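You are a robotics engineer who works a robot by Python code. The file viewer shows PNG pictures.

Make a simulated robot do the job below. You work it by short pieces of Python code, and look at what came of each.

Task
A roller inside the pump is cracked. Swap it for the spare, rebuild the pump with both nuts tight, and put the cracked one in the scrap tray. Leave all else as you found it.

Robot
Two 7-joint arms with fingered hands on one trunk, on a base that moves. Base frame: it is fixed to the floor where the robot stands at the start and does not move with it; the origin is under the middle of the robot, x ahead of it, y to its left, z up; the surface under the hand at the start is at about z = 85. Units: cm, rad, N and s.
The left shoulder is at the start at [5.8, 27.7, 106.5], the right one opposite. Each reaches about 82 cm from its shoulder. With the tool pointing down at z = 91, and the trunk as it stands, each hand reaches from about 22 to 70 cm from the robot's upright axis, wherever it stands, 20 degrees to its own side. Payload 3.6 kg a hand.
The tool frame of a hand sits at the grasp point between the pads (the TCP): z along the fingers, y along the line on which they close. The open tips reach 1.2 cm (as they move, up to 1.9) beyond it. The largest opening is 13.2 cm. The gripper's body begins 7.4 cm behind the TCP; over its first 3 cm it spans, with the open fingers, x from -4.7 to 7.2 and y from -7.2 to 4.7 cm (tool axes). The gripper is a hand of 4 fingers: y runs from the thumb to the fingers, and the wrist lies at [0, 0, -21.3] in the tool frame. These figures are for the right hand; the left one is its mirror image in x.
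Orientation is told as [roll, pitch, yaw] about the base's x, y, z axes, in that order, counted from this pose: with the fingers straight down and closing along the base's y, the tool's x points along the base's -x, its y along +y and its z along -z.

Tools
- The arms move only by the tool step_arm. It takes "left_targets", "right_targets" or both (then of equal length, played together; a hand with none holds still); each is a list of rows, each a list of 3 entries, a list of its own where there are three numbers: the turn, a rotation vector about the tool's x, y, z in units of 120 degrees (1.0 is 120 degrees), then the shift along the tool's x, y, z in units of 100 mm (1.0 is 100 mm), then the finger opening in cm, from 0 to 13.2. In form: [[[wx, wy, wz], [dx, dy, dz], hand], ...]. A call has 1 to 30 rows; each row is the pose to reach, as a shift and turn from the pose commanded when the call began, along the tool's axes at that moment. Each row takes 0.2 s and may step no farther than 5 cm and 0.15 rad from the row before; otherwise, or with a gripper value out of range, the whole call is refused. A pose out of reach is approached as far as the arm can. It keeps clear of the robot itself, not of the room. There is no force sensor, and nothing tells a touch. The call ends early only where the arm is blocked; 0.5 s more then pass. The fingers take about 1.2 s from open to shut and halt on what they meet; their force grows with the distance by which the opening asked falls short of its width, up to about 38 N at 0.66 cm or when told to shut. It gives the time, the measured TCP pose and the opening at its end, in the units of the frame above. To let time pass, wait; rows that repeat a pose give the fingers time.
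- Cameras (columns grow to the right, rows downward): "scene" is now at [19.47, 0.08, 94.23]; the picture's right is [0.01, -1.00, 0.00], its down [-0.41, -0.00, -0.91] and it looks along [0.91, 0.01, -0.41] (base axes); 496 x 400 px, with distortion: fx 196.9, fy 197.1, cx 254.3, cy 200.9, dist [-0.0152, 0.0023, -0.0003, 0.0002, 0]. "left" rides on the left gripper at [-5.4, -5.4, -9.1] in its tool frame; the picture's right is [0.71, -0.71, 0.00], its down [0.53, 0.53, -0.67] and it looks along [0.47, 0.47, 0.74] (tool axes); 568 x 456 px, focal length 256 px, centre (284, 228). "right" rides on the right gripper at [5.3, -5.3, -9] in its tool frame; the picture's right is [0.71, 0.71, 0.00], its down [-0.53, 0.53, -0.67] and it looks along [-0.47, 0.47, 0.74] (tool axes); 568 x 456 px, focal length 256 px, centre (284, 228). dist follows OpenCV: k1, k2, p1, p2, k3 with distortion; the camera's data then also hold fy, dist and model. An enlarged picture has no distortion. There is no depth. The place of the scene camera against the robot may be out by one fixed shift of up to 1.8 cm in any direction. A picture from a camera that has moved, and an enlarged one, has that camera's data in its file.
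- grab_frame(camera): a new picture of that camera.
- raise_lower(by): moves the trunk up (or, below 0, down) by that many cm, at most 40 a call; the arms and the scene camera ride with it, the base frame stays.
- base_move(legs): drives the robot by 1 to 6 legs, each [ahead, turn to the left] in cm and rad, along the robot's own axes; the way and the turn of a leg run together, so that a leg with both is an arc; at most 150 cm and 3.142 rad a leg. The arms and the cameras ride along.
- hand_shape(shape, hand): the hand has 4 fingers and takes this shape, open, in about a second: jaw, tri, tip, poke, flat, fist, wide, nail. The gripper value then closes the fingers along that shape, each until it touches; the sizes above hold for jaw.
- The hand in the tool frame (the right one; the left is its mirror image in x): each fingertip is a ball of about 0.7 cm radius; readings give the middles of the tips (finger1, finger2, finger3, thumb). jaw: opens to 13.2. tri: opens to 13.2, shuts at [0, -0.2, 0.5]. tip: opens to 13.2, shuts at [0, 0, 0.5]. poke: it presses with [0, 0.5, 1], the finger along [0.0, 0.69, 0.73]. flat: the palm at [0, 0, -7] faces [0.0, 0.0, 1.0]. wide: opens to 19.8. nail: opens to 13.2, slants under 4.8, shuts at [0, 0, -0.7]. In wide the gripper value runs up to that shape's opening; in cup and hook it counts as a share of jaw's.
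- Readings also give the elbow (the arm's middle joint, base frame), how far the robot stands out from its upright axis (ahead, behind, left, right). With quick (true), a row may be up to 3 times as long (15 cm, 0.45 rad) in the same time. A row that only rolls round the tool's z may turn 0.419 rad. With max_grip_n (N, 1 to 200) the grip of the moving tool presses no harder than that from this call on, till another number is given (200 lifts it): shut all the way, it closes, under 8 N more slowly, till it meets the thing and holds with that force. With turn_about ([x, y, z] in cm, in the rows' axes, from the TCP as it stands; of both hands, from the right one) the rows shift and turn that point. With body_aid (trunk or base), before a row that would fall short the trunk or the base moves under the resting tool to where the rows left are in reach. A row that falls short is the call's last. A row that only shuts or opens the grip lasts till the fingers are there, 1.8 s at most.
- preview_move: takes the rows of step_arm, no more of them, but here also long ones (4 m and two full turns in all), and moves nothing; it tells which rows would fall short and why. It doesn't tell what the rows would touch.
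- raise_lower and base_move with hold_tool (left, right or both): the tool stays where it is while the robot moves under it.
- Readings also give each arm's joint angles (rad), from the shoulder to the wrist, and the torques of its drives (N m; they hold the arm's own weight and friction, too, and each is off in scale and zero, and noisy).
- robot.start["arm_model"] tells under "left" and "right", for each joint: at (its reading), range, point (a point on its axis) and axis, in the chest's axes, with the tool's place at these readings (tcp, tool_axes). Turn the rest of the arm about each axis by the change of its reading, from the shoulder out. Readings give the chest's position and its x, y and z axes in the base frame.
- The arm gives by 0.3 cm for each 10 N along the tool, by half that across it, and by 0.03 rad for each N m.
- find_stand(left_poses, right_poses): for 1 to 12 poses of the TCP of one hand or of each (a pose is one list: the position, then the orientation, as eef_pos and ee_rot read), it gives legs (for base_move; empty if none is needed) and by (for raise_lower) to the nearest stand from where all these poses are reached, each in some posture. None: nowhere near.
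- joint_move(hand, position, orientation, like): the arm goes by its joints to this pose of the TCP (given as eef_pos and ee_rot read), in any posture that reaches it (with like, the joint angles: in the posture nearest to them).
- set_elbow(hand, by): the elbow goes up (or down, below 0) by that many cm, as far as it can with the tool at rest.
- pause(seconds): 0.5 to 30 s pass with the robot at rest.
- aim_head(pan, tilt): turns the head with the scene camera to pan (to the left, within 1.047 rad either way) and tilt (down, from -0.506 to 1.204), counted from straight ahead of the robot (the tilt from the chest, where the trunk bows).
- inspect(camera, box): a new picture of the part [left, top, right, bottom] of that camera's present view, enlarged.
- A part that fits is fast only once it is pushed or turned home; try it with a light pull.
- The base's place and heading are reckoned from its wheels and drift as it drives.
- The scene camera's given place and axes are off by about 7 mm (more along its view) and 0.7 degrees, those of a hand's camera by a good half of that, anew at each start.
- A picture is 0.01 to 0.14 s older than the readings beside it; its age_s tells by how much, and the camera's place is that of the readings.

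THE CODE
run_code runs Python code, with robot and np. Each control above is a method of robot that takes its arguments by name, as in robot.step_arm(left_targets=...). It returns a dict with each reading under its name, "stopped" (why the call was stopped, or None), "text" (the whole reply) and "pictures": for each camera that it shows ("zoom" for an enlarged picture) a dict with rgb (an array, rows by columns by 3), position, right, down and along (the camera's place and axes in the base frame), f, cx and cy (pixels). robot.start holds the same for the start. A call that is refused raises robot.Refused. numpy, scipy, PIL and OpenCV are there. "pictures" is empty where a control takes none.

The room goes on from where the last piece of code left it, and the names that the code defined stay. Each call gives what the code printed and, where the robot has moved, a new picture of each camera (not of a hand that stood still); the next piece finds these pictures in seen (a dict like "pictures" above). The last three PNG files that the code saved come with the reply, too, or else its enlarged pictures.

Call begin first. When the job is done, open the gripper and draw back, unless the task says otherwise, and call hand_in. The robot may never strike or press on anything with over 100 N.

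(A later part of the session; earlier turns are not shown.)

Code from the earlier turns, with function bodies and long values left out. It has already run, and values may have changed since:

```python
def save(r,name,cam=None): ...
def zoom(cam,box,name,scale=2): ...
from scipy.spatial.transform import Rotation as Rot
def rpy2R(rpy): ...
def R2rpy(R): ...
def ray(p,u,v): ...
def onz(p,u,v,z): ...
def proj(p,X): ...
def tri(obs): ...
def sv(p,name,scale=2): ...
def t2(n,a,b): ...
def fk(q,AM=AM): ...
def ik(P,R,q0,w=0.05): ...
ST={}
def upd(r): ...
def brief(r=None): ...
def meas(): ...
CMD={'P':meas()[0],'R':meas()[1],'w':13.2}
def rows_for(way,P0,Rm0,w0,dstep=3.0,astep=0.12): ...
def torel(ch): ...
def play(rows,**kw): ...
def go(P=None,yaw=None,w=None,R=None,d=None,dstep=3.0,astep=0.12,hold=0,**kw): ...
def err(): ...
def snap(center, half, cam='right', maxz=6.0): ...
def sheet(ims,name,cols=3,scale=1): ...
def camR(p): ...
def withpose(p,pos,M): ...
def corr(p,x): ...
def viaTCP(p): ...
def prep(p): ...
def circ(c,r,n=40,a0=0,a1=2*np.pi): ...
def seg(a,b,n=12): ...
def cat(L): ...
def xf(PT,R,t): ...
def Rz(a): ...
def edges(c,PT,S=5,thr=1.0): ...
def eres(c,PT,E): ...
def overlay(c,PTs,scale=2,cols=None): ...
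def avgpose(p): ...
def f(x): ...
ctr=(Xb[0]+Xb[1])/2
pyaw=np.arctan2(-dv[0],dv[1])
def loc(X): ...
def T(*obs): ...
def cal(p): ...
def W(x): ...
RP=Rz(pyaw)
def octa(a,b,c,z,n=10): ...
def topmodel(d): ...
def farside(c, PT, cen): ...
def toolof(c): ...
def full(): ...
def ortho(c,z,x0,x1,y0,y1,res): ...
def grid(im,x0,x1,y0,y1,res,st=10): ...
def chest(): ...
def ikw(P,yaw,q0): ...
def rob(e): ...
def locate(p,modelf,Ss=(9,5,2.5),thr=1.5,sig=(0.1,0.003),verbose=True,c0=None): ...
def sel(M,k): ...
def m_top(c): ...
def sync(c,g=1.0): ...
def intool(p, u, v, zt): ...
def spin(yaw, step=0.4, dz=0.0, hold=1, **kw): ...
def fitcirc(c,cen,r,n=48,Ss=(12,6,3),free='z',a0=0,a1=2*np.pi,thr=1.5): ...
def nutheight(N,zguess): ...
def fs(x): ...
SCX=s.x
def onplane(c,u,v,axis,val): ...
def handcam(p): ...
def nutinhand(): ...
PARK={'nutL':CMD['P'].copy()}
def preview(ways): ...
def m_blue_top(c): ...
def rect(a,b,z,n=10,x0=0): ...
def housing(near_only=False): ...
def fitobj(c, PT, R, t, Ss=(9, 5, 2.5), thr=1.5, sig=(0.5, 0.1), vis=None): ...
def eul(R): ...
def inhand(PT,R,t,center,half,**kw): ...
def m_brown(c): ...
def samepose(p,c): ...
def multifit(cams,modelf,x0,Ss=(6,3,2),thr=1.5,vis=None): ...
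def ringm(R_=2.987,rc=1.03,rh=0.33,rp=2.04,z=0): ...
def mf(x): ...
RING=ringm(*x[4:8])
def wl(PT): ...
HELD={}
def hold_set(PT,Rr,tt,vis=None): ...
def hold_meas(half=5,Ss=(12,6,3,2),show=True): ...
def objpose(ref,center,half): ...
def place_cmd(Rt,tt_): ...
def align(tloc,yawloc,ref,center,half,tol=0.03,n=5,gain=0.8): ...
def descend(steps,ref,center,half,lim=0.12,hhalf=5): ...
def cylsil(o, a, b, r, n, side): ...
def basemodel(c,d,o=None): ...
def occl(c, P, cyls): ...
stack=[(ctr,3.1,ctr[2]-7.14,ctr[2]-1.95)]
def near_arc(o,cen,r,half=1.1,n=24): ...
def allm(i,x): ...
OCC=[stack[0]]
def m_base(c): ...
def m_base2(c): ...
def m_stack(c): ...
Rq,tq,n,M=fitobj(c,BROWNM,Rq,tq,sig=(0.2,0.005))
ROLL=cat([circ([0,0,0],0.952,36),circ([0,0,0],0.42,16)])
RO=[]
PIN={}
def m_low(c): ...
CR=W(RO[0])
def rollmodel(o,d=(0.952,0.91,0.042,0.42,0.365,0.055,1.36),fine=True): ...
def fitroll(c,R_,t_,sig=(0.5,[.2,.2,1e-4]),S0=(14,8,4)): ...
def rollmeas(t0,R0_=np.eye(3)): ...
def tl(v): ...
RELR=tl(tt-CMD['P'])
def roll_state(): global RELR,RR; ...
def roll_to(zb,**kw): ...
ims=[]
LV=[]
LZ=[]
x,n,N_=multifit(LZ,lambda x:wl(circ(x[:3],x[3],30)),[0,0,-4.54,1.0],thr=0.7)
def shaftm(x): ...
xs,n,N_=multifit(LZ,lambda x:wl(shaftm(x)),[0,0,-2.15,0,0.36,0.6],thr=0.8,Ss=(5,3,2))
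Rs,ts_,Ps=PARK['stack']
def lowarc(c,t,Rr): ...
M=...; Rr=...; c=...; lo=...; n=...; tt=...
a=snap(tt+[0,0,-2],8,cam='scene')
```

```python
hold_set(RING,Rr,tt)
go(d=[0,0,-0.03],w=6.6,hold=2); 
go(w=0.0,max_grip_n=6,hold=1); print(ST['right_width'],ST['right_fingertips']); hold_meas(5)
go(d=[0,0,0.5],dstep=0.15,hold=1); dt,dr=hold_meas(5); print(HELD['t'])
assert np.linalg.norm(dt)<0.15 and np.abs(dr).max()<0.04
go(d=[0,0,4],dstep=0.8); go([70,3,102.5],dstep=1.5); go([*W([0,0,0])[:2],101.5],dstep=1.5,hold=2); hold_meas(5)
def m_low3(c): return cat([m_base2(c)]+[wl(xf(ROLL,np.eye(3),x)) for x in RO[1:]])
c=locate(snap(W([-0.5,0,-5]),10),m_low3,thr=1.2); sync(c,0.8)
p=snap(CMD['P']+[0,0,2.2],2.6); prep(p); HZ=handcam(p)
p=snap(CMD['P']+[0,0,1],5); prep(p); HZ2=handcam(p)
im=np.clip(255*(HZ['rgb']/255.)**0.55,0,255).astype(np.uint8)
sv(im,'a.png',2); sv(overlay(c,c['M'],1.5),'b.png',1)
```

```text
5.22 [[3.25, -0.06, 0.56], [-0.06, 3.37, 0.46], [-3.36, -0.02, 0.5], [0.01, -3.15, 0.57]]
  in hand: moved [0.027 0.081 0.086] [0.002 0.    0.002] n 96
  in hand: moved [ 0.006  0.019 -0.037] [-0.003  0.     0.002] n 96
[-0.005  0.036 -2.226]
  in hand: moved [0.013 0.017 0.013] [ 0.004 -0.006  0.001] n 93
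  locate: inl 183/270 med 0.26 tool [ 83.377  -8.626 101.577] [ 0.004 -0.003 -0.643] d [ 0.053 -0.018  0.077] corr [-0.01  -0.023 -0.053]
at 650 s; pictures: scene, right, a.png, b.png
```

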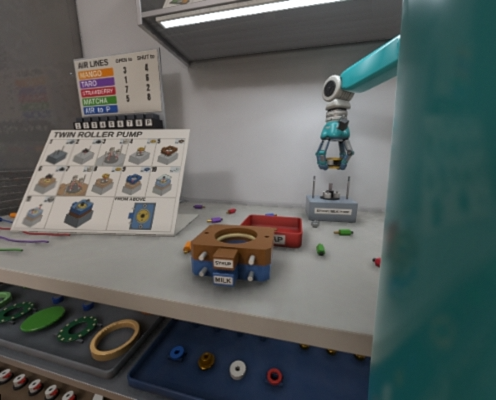

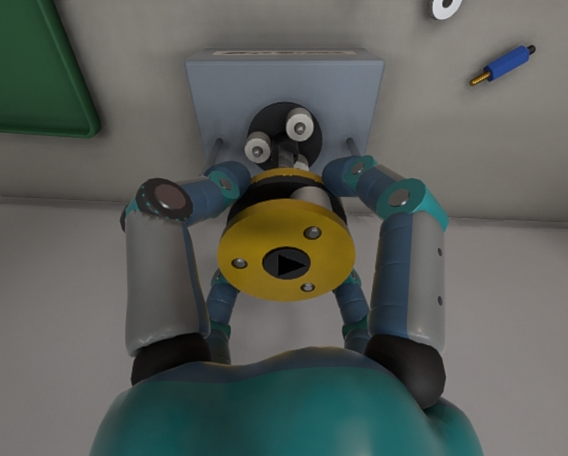

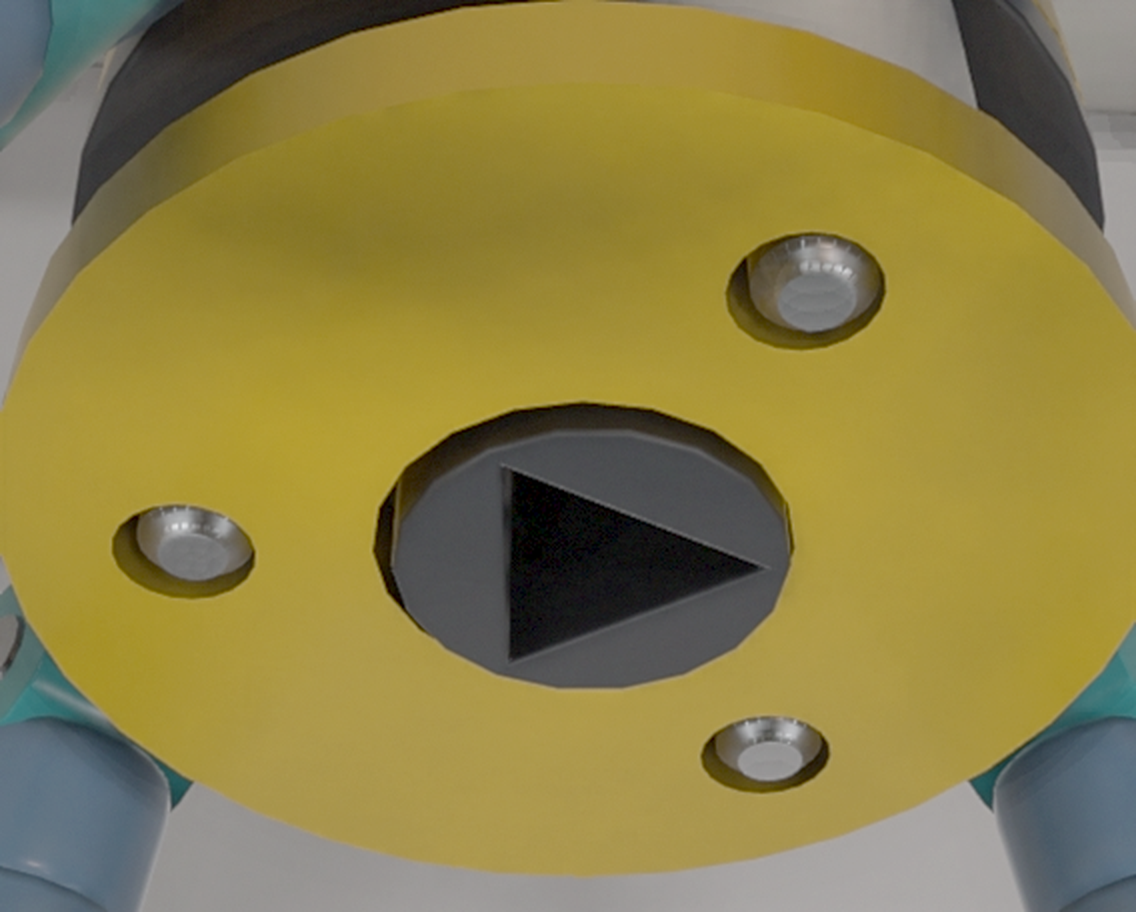

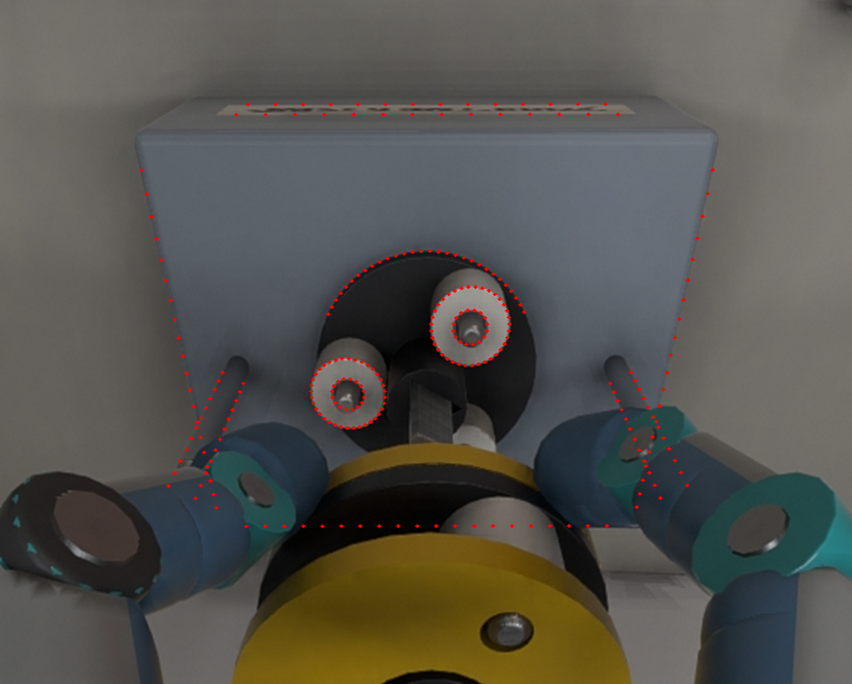

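```python
Rr=CMD['R']@HELD['R']; tt=CMD['P']+CMD['R']@HELD['t']
def onobj(c,u,v,z):
    o,d=ray(c,u,v); o=Rr.T@(o-tt); d=Rr.T@d; return o+d*(z-o[2])/d[2]
tv=np.array([onobj(HZ,u/2,v/2,0.09) for u,v in [(768,568),(503,465),(509,663)]]); pv=np.array([onobj(HZ,u/2,v/2,-0.02) for u,v in [(771,761),(815,306),(195,557)]])
print(tv,tv.mean(0),pv,pv.mean(0))
print('ang',[np.arctan2(*(p-pv.mean(0))[1::-1]) for p in pv]-np.radians([30,150,-90]),[np.arctan2(*(p-tv.mean(0))[1::-1]) for p in tv]-np.radians([90,-150,-30]))
lo,n2=lowarc(HZ2,tt,Rr); print('low ring rel',Rr.T@(lo-tt),n2)
OFF=(tv.mean(0)+pv.mean(0))/2; OFF[2]=0; print(OFF)
RINGS=xf(RING,np.eye(3),-OFF); hold_set(RINGS,Rr,tt+Rr@OFF)
# origin of the held frame: rotor axis at the upper ring's top; rotor's underside is 2.5 below
tgt=np.array([0.015,0.0,-2.13+2.5+0.3])
P,R=place_cmd(RP,W(tgt)); go(P+[0,0,1.2],R=R,dstep=0.8); go(P,R=R,dstep=0.3,hold=2); hold_meas(5)
c,e,er=align(tgt,0.0,m_low3,W([-0.5,0,-5]),10,n=6)
sheet([HELD['im'],overlay(c,c['M'],1),snap(W([0,0,-2.5]),4,cam='scene')],'a.png')
```

```text
[[ 0.046  0.94   0.09 ]
 [-0.736 -0.391  0.09 ]
 [ 0.807 -0.401  0.09 ]] [0.039 0.049 0.09 ] [[ 1.857  1.062 -0.02 ]
 [-1.675  1.074 -0.02 ]
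 [ 0.057 -2.002 -0.02 ]] [ 0.08   0.045 -0.02 ]
ang [-0.004 -0.007 -0.011] [-0.008 -0.007 -0.007]
low ring rel [ 0.027  0.041 -3.1  ] 25
[0.06  0.047 0.   ]
  in hand: moved [ 0.008 -0.003 -0.006] [0.001 0.001 0.001] n 95
  align 0 err [-0.025 -0.011 -0.119] [ 0.001  0.001 -0.001] inl 113
  align 1 err [ 0.011 -0.069  0.005] [ 0.002 -0.001 -0.   ] inl 120
  align 2 err [0.083 0.003 0.084] [ 0.001  0.003 -0.   ] inl 124
  align 3 err [ 0.01   0.014 -0.003] [ 0.003  0.002 -0.   ] inl 120
at 657 s; pictures: scene, right, a.png
```

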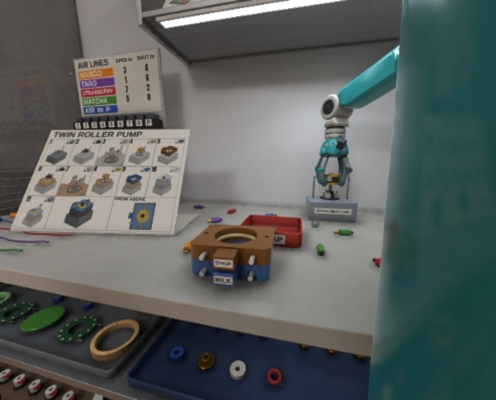

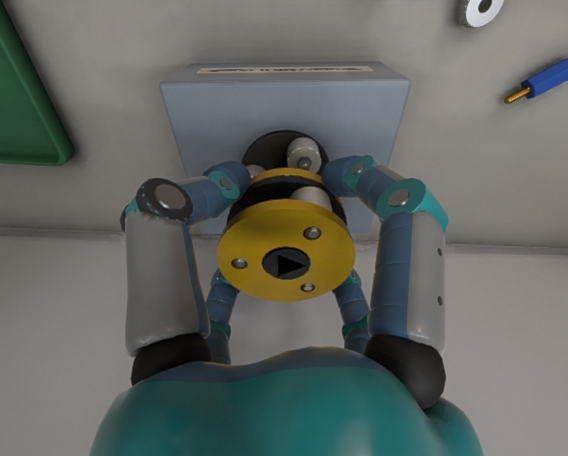

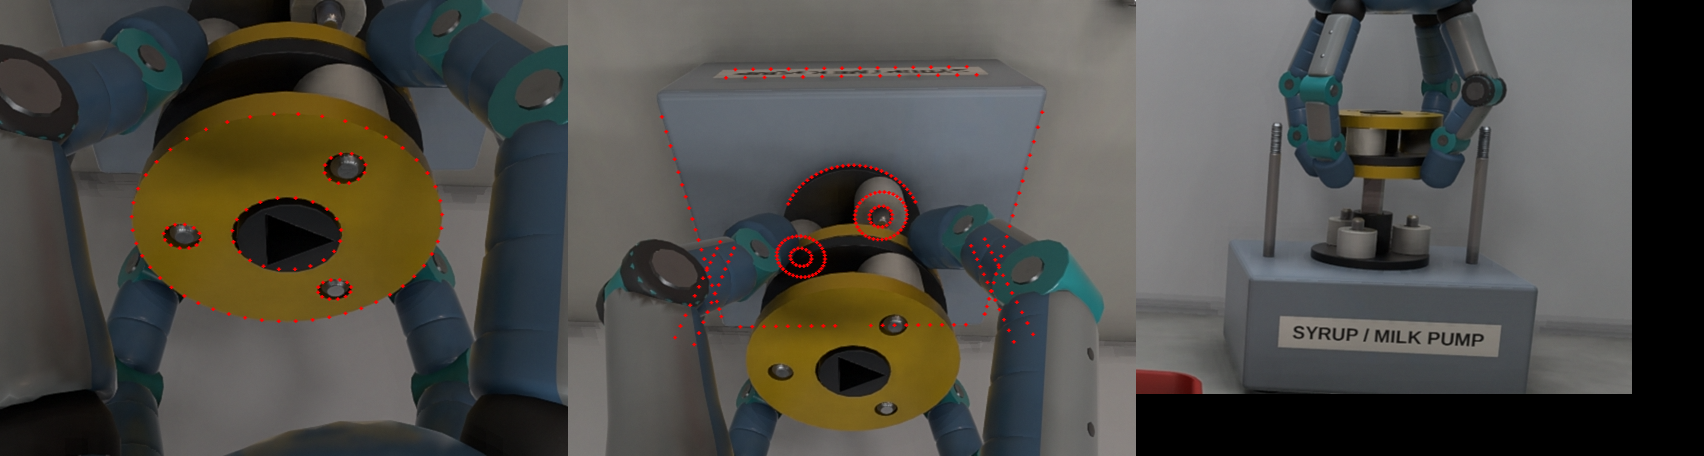

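```python
ok=descend([0.25,0.2,0.2,0.35,0.5],m_low3,W([-0.5,0,-5]),10)
sheet([HELD['im'],snap(W([0,0,-3]),4,cam='scene')],'a.png',cols=2,scale=1.4)
```

```text
at [-0.022  0.04   0.477] [ 0.001 -0.001  0.   ] slip [ 0.001  0.005 -0.   ] [-0.    -0.001  0.   ] n 97 125 toolerr [-0.044  0.033  0.056]
  at [-0.024  0.038  0.264] [0.002 0.002 0.   ] slip [ 0.    -0.002  0.003] [0.    0.001 0.   ] n 95 120 toolerr [-0.052  0.033  0.041]
  at [-0.058  0.01   0.026] [-0.    -0.001  0.005] slip [ 0.029 -0.034 -0.001] [-0.001 -0.     0.005] n 96 124 toolerr [-0.103  0.033  0.003]
  at [ 0.017 -0.028 -0.291] [0.005 0.005 0.007] slip [ 0.013  0.01  -0.008] [0.003 0.004 0.002] n 97 113 toolerr [-0.041 -0.002  0.045]
  at [ 0.006  0.029 -0.736] [0.001 0.004 0.004] slip [ 0.011  0.004 -0.001] [-0.001 -0.001 -0.001] n 96 101 toolerr [-0.069  0.042  0.101]
at 664 s; pictures: scene, right, a.png
```

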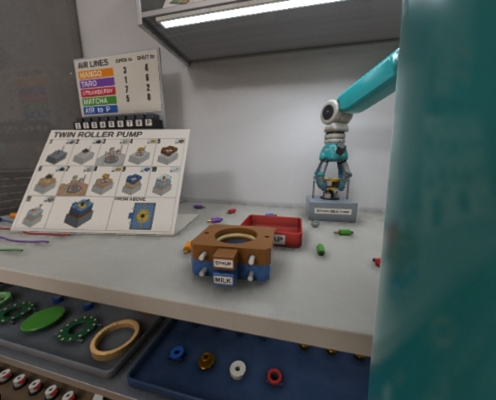

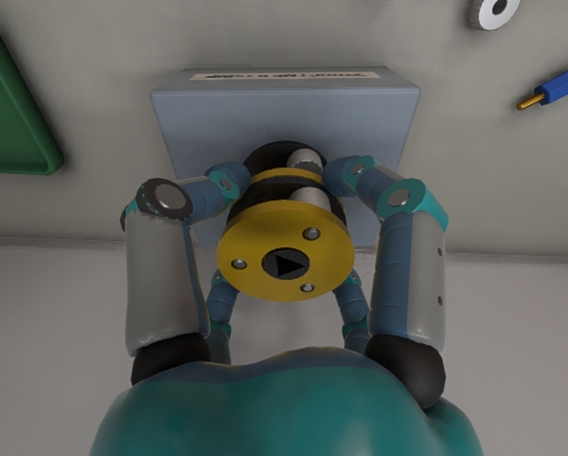

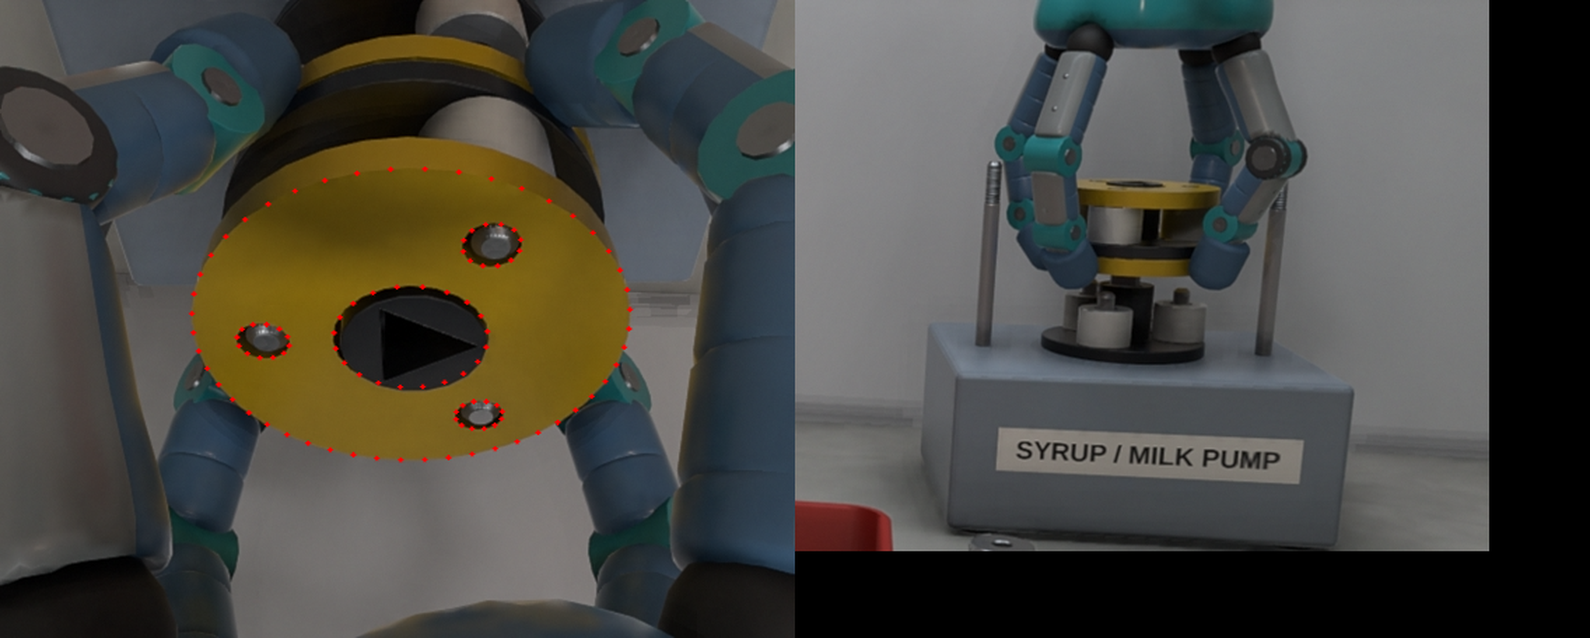

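```python
ok=descend([0.5,0.2,0.2,0.2,0.2],m_low3,W([-0.5,0,-5]),10)
sheet([HELD['im'],snap(W([0,0,-3]),4,cam='scene')],'a.png',cols=2,scale=1.4)
```

```text
at [-0.042 -0.005 -1.287] [0.002 0.002 0.008] slip [ 0.008  0.045 -0.001] [0.    0.001 0.003] n 96 95 toolerr [-0.114 -0.042  0.051]
  at [ 0.014  0.064 -1.474] [-0.     0.003  0.005] slip [-0.007 -0.045  0.003] [-0.    -0.    -0.003] n 97 92 toolerr [-0.064  0.076  0.062]
  at [-0.025  0.061 -1.612] [-0.001  0.006  0.005] slip [ 0.01   0.003 -0.001] [-0. -0.  0.] n 97 85 toolerr [-0.119  0.063  0.125]
  at [ 0.062  0.047 -1.855] [-0.004  0.01   0.004] slip [ 0.001 -0.023 -0.002] [-0.  0.  0.] n 97 86 toolerr [-0.041  0.078  0.086]
  at [-0.004  0.081 -1.976] [-0.003 -0.003  0.007] slip [0.012 0.061 0.1  ] [-0.    -0.007  0.002] n 96 77 toolerr [-0.11   0.046  0.063]
at 671 s; pictures: scene, right, a.png
```

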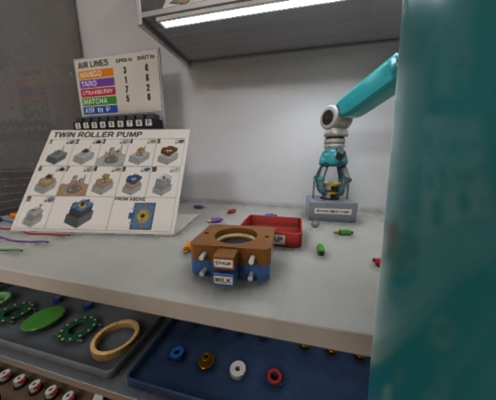

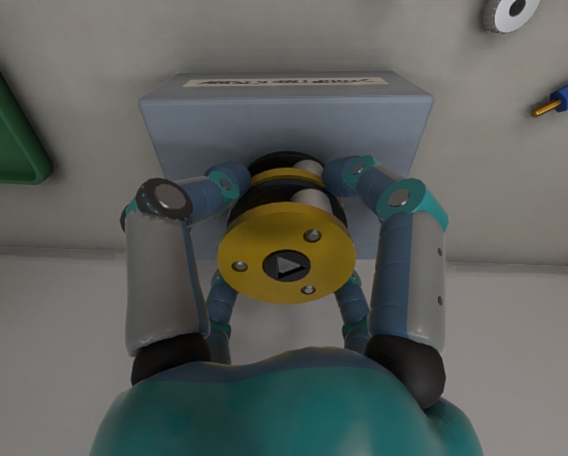

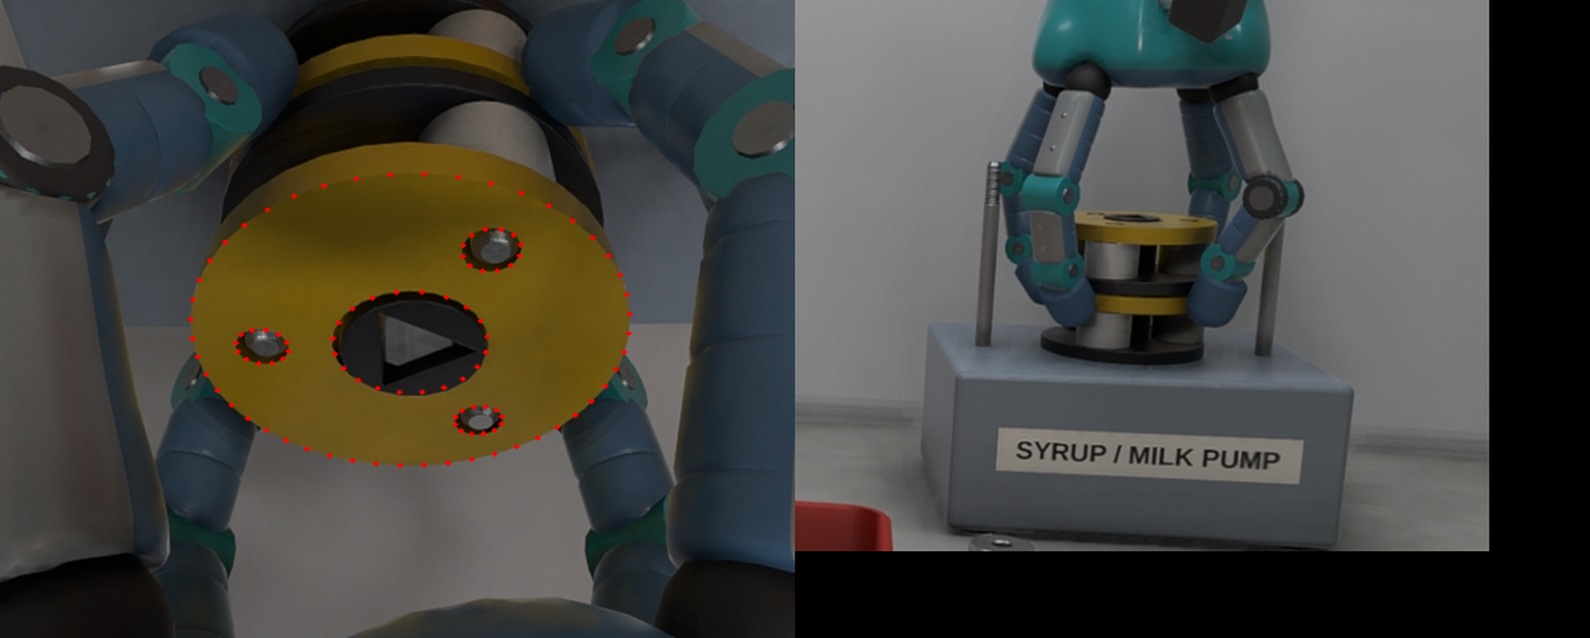

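```python
for w in (5.2,5.6,6.2,7.2): go(w=w)
go(hold=1); go([*W([0,0,0])[:2],101],dstep=0.7)
CV=[];CZ=[]
for P,yaw in [([78.5,-9.2,101],-0.646),([80,-6,101],-1.4),([81,-11,101],0.1)]:
    go(P,yaw=yaw,w=13.2,hold=2)
    OCC[:]=stack
    c=locate(snap(W([-0.5,0,-5]),10),m_base2,thr=1.2); CV.append(c); CZ.append(samepose(snap(W([0,0,-4.0]),4.5),c))
    Rr,tt,n,M=fitobj(CZ[-1],RING,RP,W([0,0,-2.03])); print('upper ring',loc(tt),eul(Rr),n)
sync(c,0.7)
x,n,N_=multifit(CZ,lambda x:wl(xf(RING,Rz(x[3]),x[:3])),[0,0,-2.03,0]); print('upper',x,n,N_); UPR=x
for z in CZ:
    a=np.arctan2(*(z['position']-ctr)[1::-1]); x,n=fitcirc(z,W([0,0,-5.258]),2.987,n=30,Ss=(5,3,2),free='z',a0=a-0.9,a1=a+0.9); print('lower ring bottom',loc(x[:3]),n)
sheet(CZ+[snap(W([0,0,-4.5]),4,cam='scene')],'a.png',cols=2,scale=1.3)
```

```text
locate: inl 114/152 med 0.20 tool [ 78.531  -9.191 101.212] [-0.005  0.001 -0.645] d [0.031 0.009 0.212] corr [-0.003  0.206 -0.122]
upper ring [-0.034 -0.021 -1.934] [-0.001  0.005  0.008] 88
  locate: inl 99/124 med 0.31 tool [ 79.965  -6.038 101.1  ] [-0.001 -0.003 -1.405] d [-0.035 -0.038  0.1  ] corr [ 0.084  0.151 -0.04 ]
upper ring [ 0.025 -0.044 -2.032] [0.001 0.005 0.002] 88
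  locate: inl 90/125 med 0.28 tool [ 80.973 -11.037 101.063] [0.004 0.005 0.102] d [-0.027 -0.037  0.063] corr [-0.067  0.004 -0.058]
upper ring [-0.019 -0.028 -2.046] [ 0.001 -0.002  0.007] 91
upper [ 0.01  -0.023 -1.991  0.005] 163 252
lower ring bottom [ 0.     0.    -5.331] 26
lower ring bottom [ 0.     0.    -5.296] 20
lower ring bottom [ 0.     0.    -5.349] 5
at 683 s; pictures: scene, right, a.png
```

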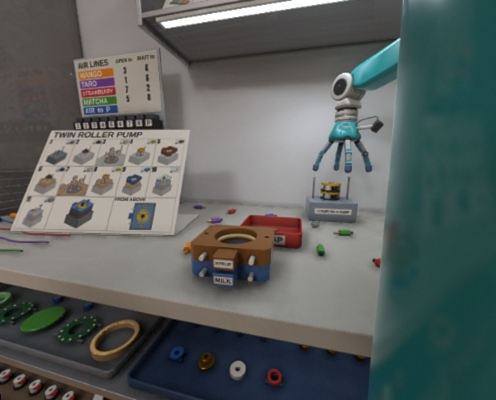

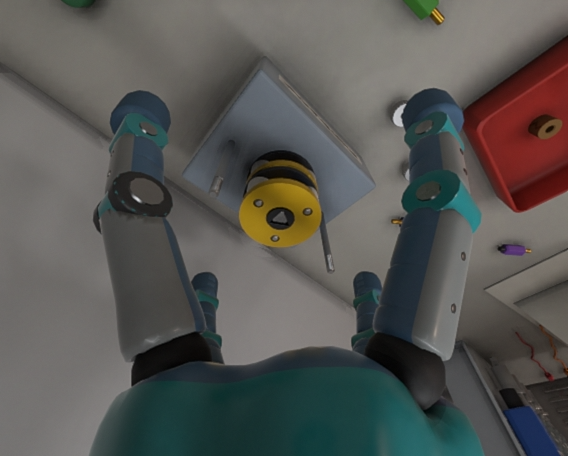

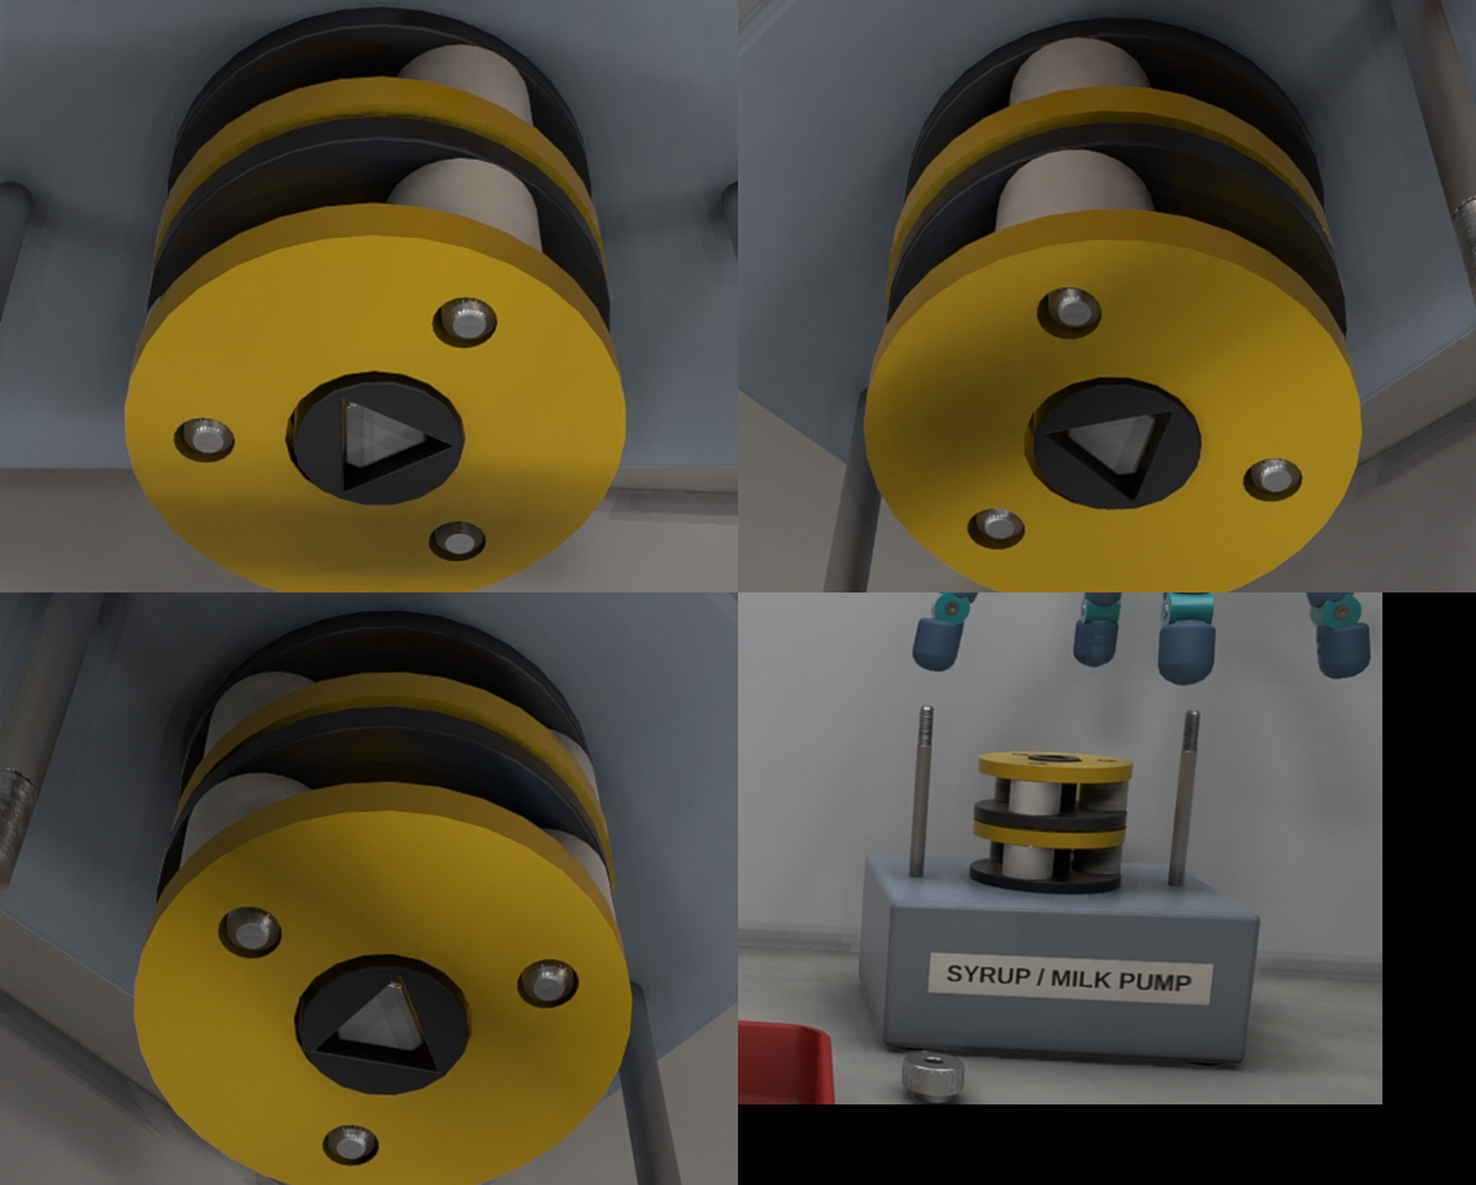

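```python
GB=W([-1.45,0,0])
go([GB[0],GB[1],100.7],yaw=pyaw,hold=2)
def m_full(c): return cat([m_base2(c),wl(xf(RING,Rz(UPR[3]),np.array([UPR[0],UPR[1],-2.03])))])
REF=locate(snap(W([-1.5,-1,-4]),10),m_full,thr=1.2); sync(REF,0.7)
def nearm(x):
    return wl(cat([seg((-x[0],-6.3,-7.25),(-x[0],6.3,-7.25),24),seg((-5.0,-x[1],-7.25),(5.0,-x[1],-7.25),24)]))
x,n,N_=multifit([REF],nearm,[5.42,6.75],thr=0.8,Ss=(4,3,2)); print(x,n,N_); NE=x
ZT=samepose(snap(W([0,0,-2]),7),REF)
sheet([overlay(REF,[REF['M'],nearm(x)],1.5),overlay(ZT,[wl(circ([0,5.227,-0.03],0.2,12)),wl(circ([0,-5.227,-0.03],0.2,12))],1.5)],'a.png',cols=2)
```

```text
locate: inl 194/229 med 0.24 tool [ 81.838  -8.862 100.703] [-0.006 -0.003  0.14 ] d [-0.05  -0.051  0.003] corr [-0.089  0.041 -0.001]
[5.408 6.742] 30 48
at 684 s; pictures: scene, right, a.png
```

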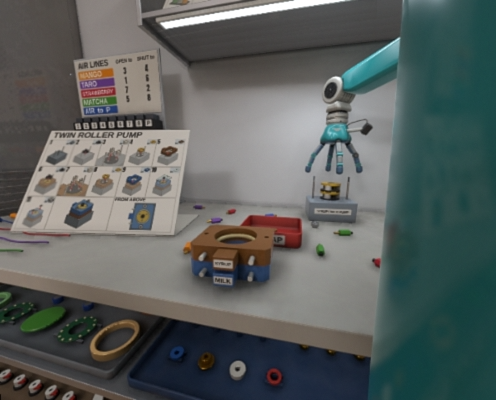

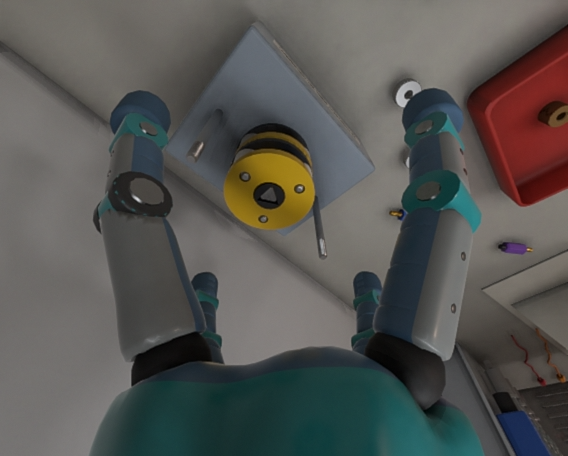

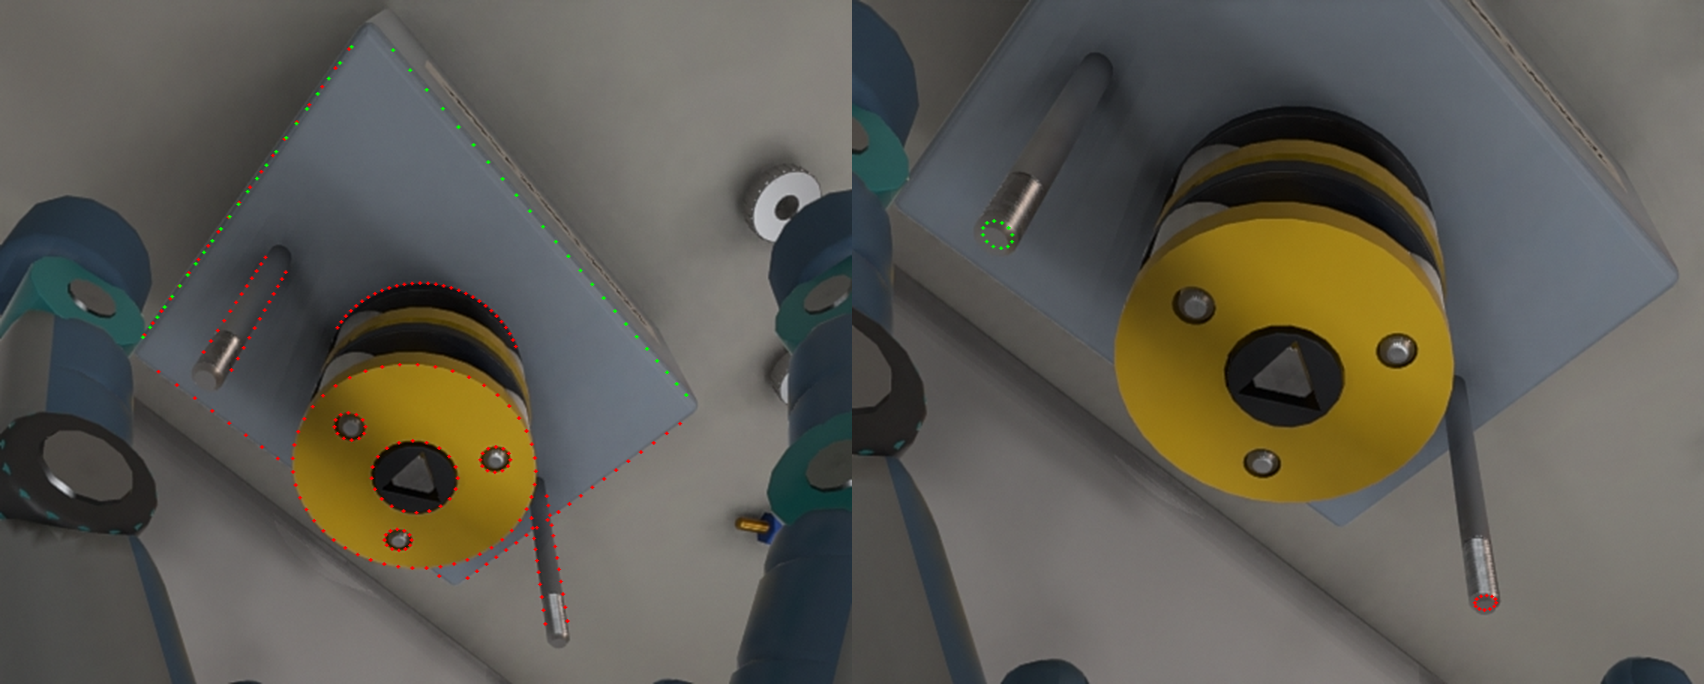

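```python
HOUS=cat(octa(4.806,6.209,0.8,0,n=14)+[circ([0,0,0],3.62,40),circ([0,5.22,0],0.37,8),circ([0,-5.22,0],0.37,8)])
def pick_housing(Rb,tb,du):
    yb=Rot.from_matrix(Rb).as_euler('xyz')[2]
    g=tb+Rb@np.array([-du,0,0])
    go([70,3,102.5],dstep=2.5); go([g[0],g[1],98],yaw=yb,w=13.2,dstep=2.5); go([g[0],g[1],tb[2]+3],dstep=1.5,hold=2)
    Rr,tt,n,im=inhand(HOUS,Rb,tb,tb,11,Ss=(16,8,4,2.5)); print(tt,eul(Rr),n)
    for dz in (1.3,-0.45,-0.45,-0.45):
        yb=Rot.from_matrix(Rr).as_euler('xyz')[2]; g=tt+Rz(yb)@np.array([-du,0,dz])
        if dz<0 and np.linalg.norm(g-CMD['P'])<0.07: break
        go(g,yaw=yb,dstep=0.4,hold=2)
        Rr,tt,n,im=inhand(HOUS,Rr,tt,tt,11,Ss=(10,5,2.5)); print('rel',Rz(yb).T@(tt-CMD['P']),eul(Rr),n)
    hold_set(HOUS,Rr,tt)
    go(w=0.0,max_grip_n=10,hold=1); print(ST['right_width'],ST['right_fingertips']); hold_meas(11)
    go(d=[0,0,0.6],dstep=0.2,hold=1); hold_meas(11); print(HELD['t'],Rot.from_matrix(CMD['R']@HELD['R']).as_euler('xyz'))
pick_housing(Rq,tq,1.45)
sheet([HELD['im'],snap([46.5,9,90],10,cam='scene')],'a.png',cols=2,scale=1.4)
```

```text
[46.367  8.275 90.709] [0.003 0.002 0.011] 101
rel [ 1.454 -0.095 -1.36 ] [0.004 0.003 0.007] 95
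rel [1.442 0.006 0.49 ] [0.001 0.001 0.01 ] 89
11.92 [[6.14, 0.05, 0.53], [0.01, 6.74, 0.4], [-6.81, -0.01, 0.52], [0.11, -6.59, 0.53]]
  in hand: moved [ 0.031  0.066 -0.018] [-0.002  0.001 -0.001] n 82
  in hand: moved [-0.012  0.019 -0.023] [-0.001 -0.003  0.001] n 87
[-1.473  0.087 -0.448] [-0.001 -0.001  0.15 ]
at 695 s; pictures: scene, right, a.png
```

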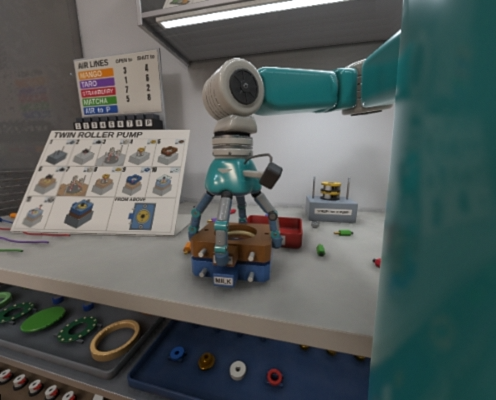

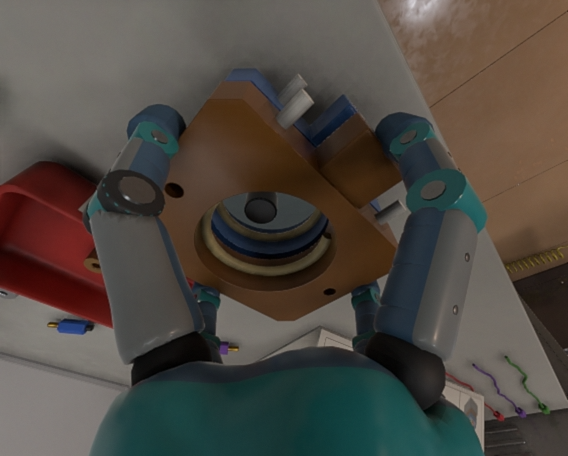

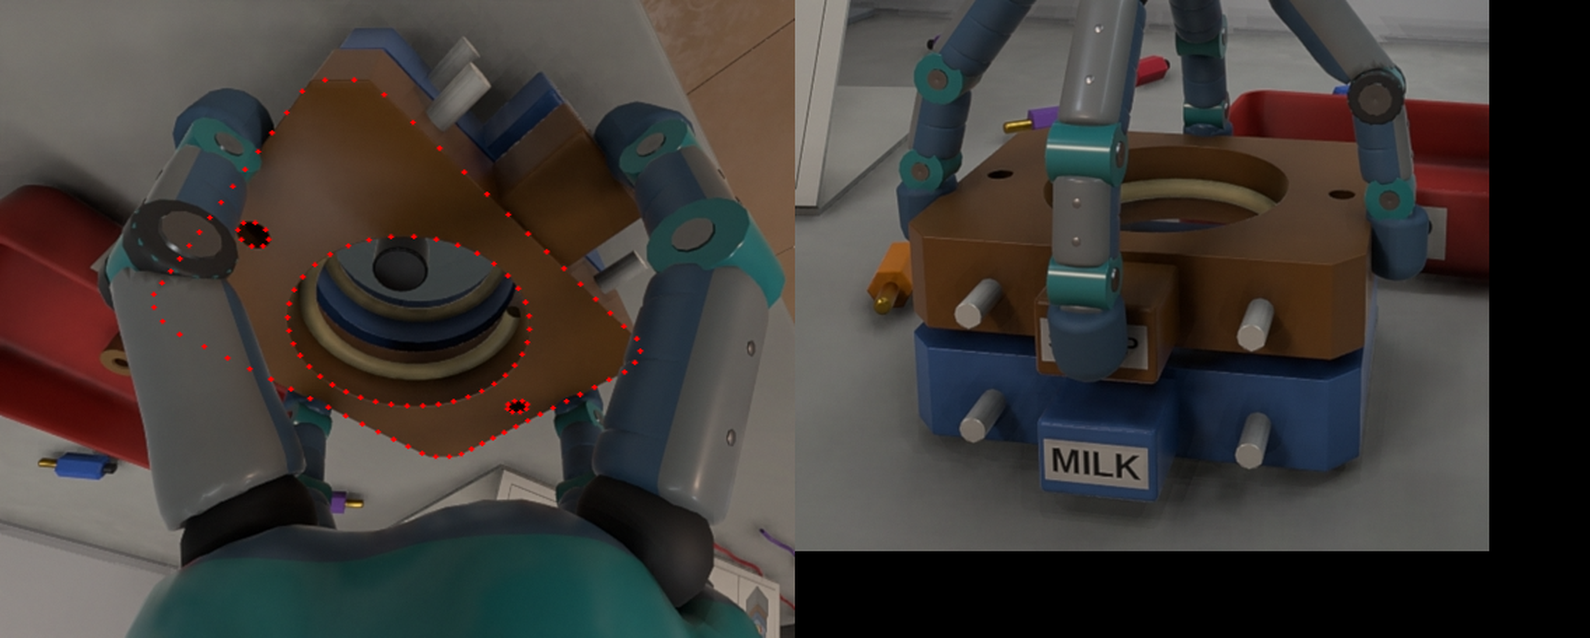

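```python
def hous_hides(c,P):
    TP,TR=toolof(c); Ro=TR@HELD['R']; to=TP+TR@HELD['t']
    o=np.array(c['position']); t=np.linspace(0.3,0.99,160)[None,:,None]; Q=((o+(P[:,None,:]-o)*t)-to)@Ro
    x,y,z=Q[...,0],Q[...,1],Q[...,2]; r=np.hypot(x,y); inz=(z<0.05)&(z>-2.65)
    body=inz&(np.abs(x)<4.9)&(np.abs(y)<6.3)&(np.abs(x)+np.abs(y)<10.35)&((r>3.52)|((r>2.95)&(z<-0.95)&(z>-1.65)))
    tab=inz&(x<-4.7)&(x>-7.25)&(np.abs(y)<1.55); stub=(x<-4.7)&(x>-6.8)&(np.hypot(np.abs(y)-3.45,z+1.3)<0.5)
    return (body|tab|stub).any(1)
def m_held(c):
    M=cat([m_full(c),nearm(NE)]); return sel(M,~hous_hides(c,M[0]))
go(d=[0,0,7],dstep=1.0); go([70,3,102.5],dstep=2)
tgt=np.array([0,0,-0.03+2.6+0.35])
P,R=place_cmd(RP,W(tgt)); go(P+[0,0,1.5],R=R,dstep=2); go(P,R=R,dstep=0.4,hold=2); hold_meas(11)
c,e,er=align(tgt,0.0,m_held,W([-1.5,-1,-4]),10,n=6,tol=0.035); print(len(c['M'][0]))
sheet([overlay(c,c['M'],1.5),overlay(corr(snap(W([0,0,0]),7,cam='scene'),SCX),[wl(circ([0,5.227,-0.03],0.2,12))],1.5)],'a.png',cols=2)
```

```text
in hand: moved [-0.005  0.019 -0.005] [-0.002  0.002  0.   ] n 91
  align 0 err [ 0.072  0.073 -0.041] [ 0.002 -0.007  0.002] inl 74
  align 1 err [ 0.03  -0.001 -0.015] [ 0.     0.003 -0.006] inl 76
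  align 2 err [ 0.003 -0.046  0.034] [0.    0.006 0.003] inl 76
  align 3 err [-0.028  0.063  0.001] [ 0.001 -0.003  0.002] inl 77
  align 4 err [0.039 0.034 0.037] [ 0.    -0.002  0.002] inl 76
  align 5 err [-0.009 -0.047 -0.015] [-0.001 -0.001 -0.006] inl 75
91
at 709 s; pictures: scene, right, a.png
```

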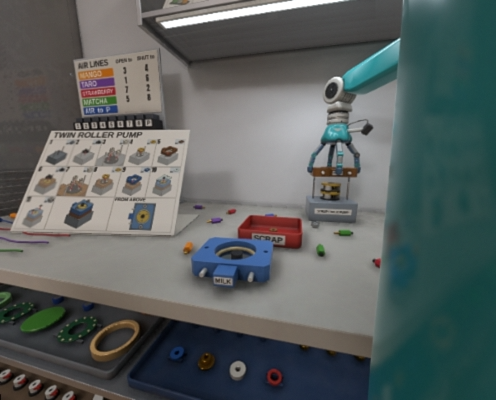

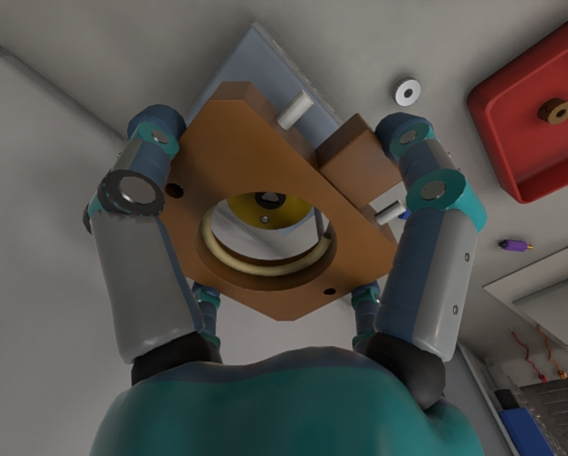

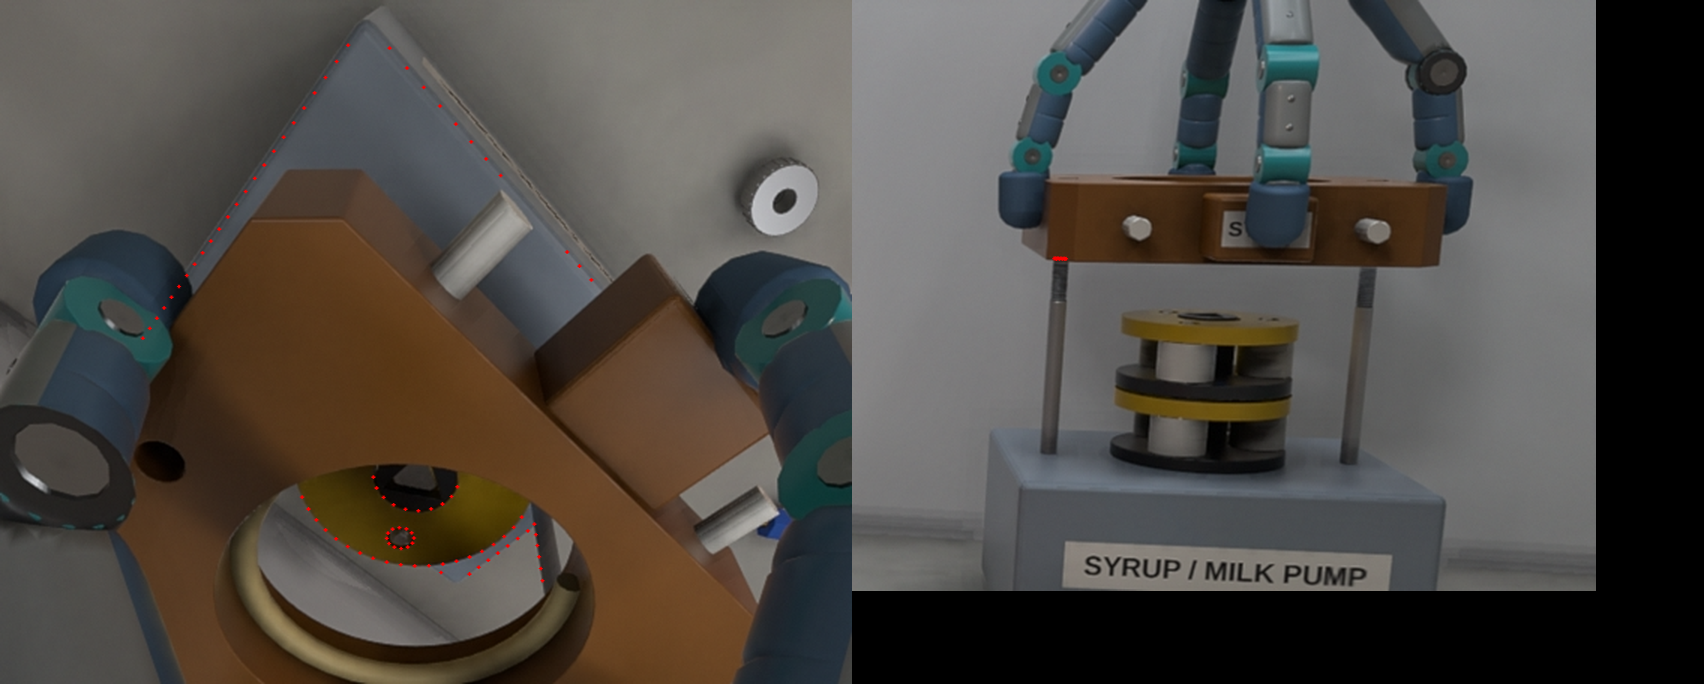

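```python
sync(c,0.5); P,R=place_cmd(RP,W(tgt)); go(P,R=R)
ok=descend([0.3,0.2,0.2,0.3,0.6],m_held,W([-1.5,-1,-4]),10,hhalf=11)
sheet([HELD['im'],snap(W([0,0,-1]),7,cam='scene')],'a.png',cols=2,scale=1.4)
```

```text
at [-0.126  0.073  2.636] [-0.002 -0.001  0.002] slip [ 0.008  0.005 -0.004] [-0.    -0.002 -0.   ] n 88 92 toolerr [-0.142  0.045  0.022]
  at [-0.069  0.033  2.486] [ 0.002 -0.001  0.003] slip [-0.    -0.007  0.014] [0.004 0.001 0.001] n 93 75 toolerr [-0.079  0.02   0.057]
  at [-0.061  0.022  2.277] [ 0.002 -0.001  0.002] slip [ 0.    -0.003  0.004] [-0.001 -0.    -0.001] n 91 80 toolerr [-0.071  0.014  0.044]
  at [-0.072 -0.023  1.944] [ 0.002 -0.001  0.003] slip [ 0.001  0.006 -0.006] [0.001 0.    0.001] n 89 78 toolerr [-0.076 -0.038  0.018]
  at [0.04  0.008 1.336] [ 0.001 -0.001  0.003] slip [ 0.001 -0.004  0.002] [-0.    -0.    -0.001] n 88 76 toolerr [0.029 0.011 0.008]
at 718 s; pictures: scene, right, a.png
```

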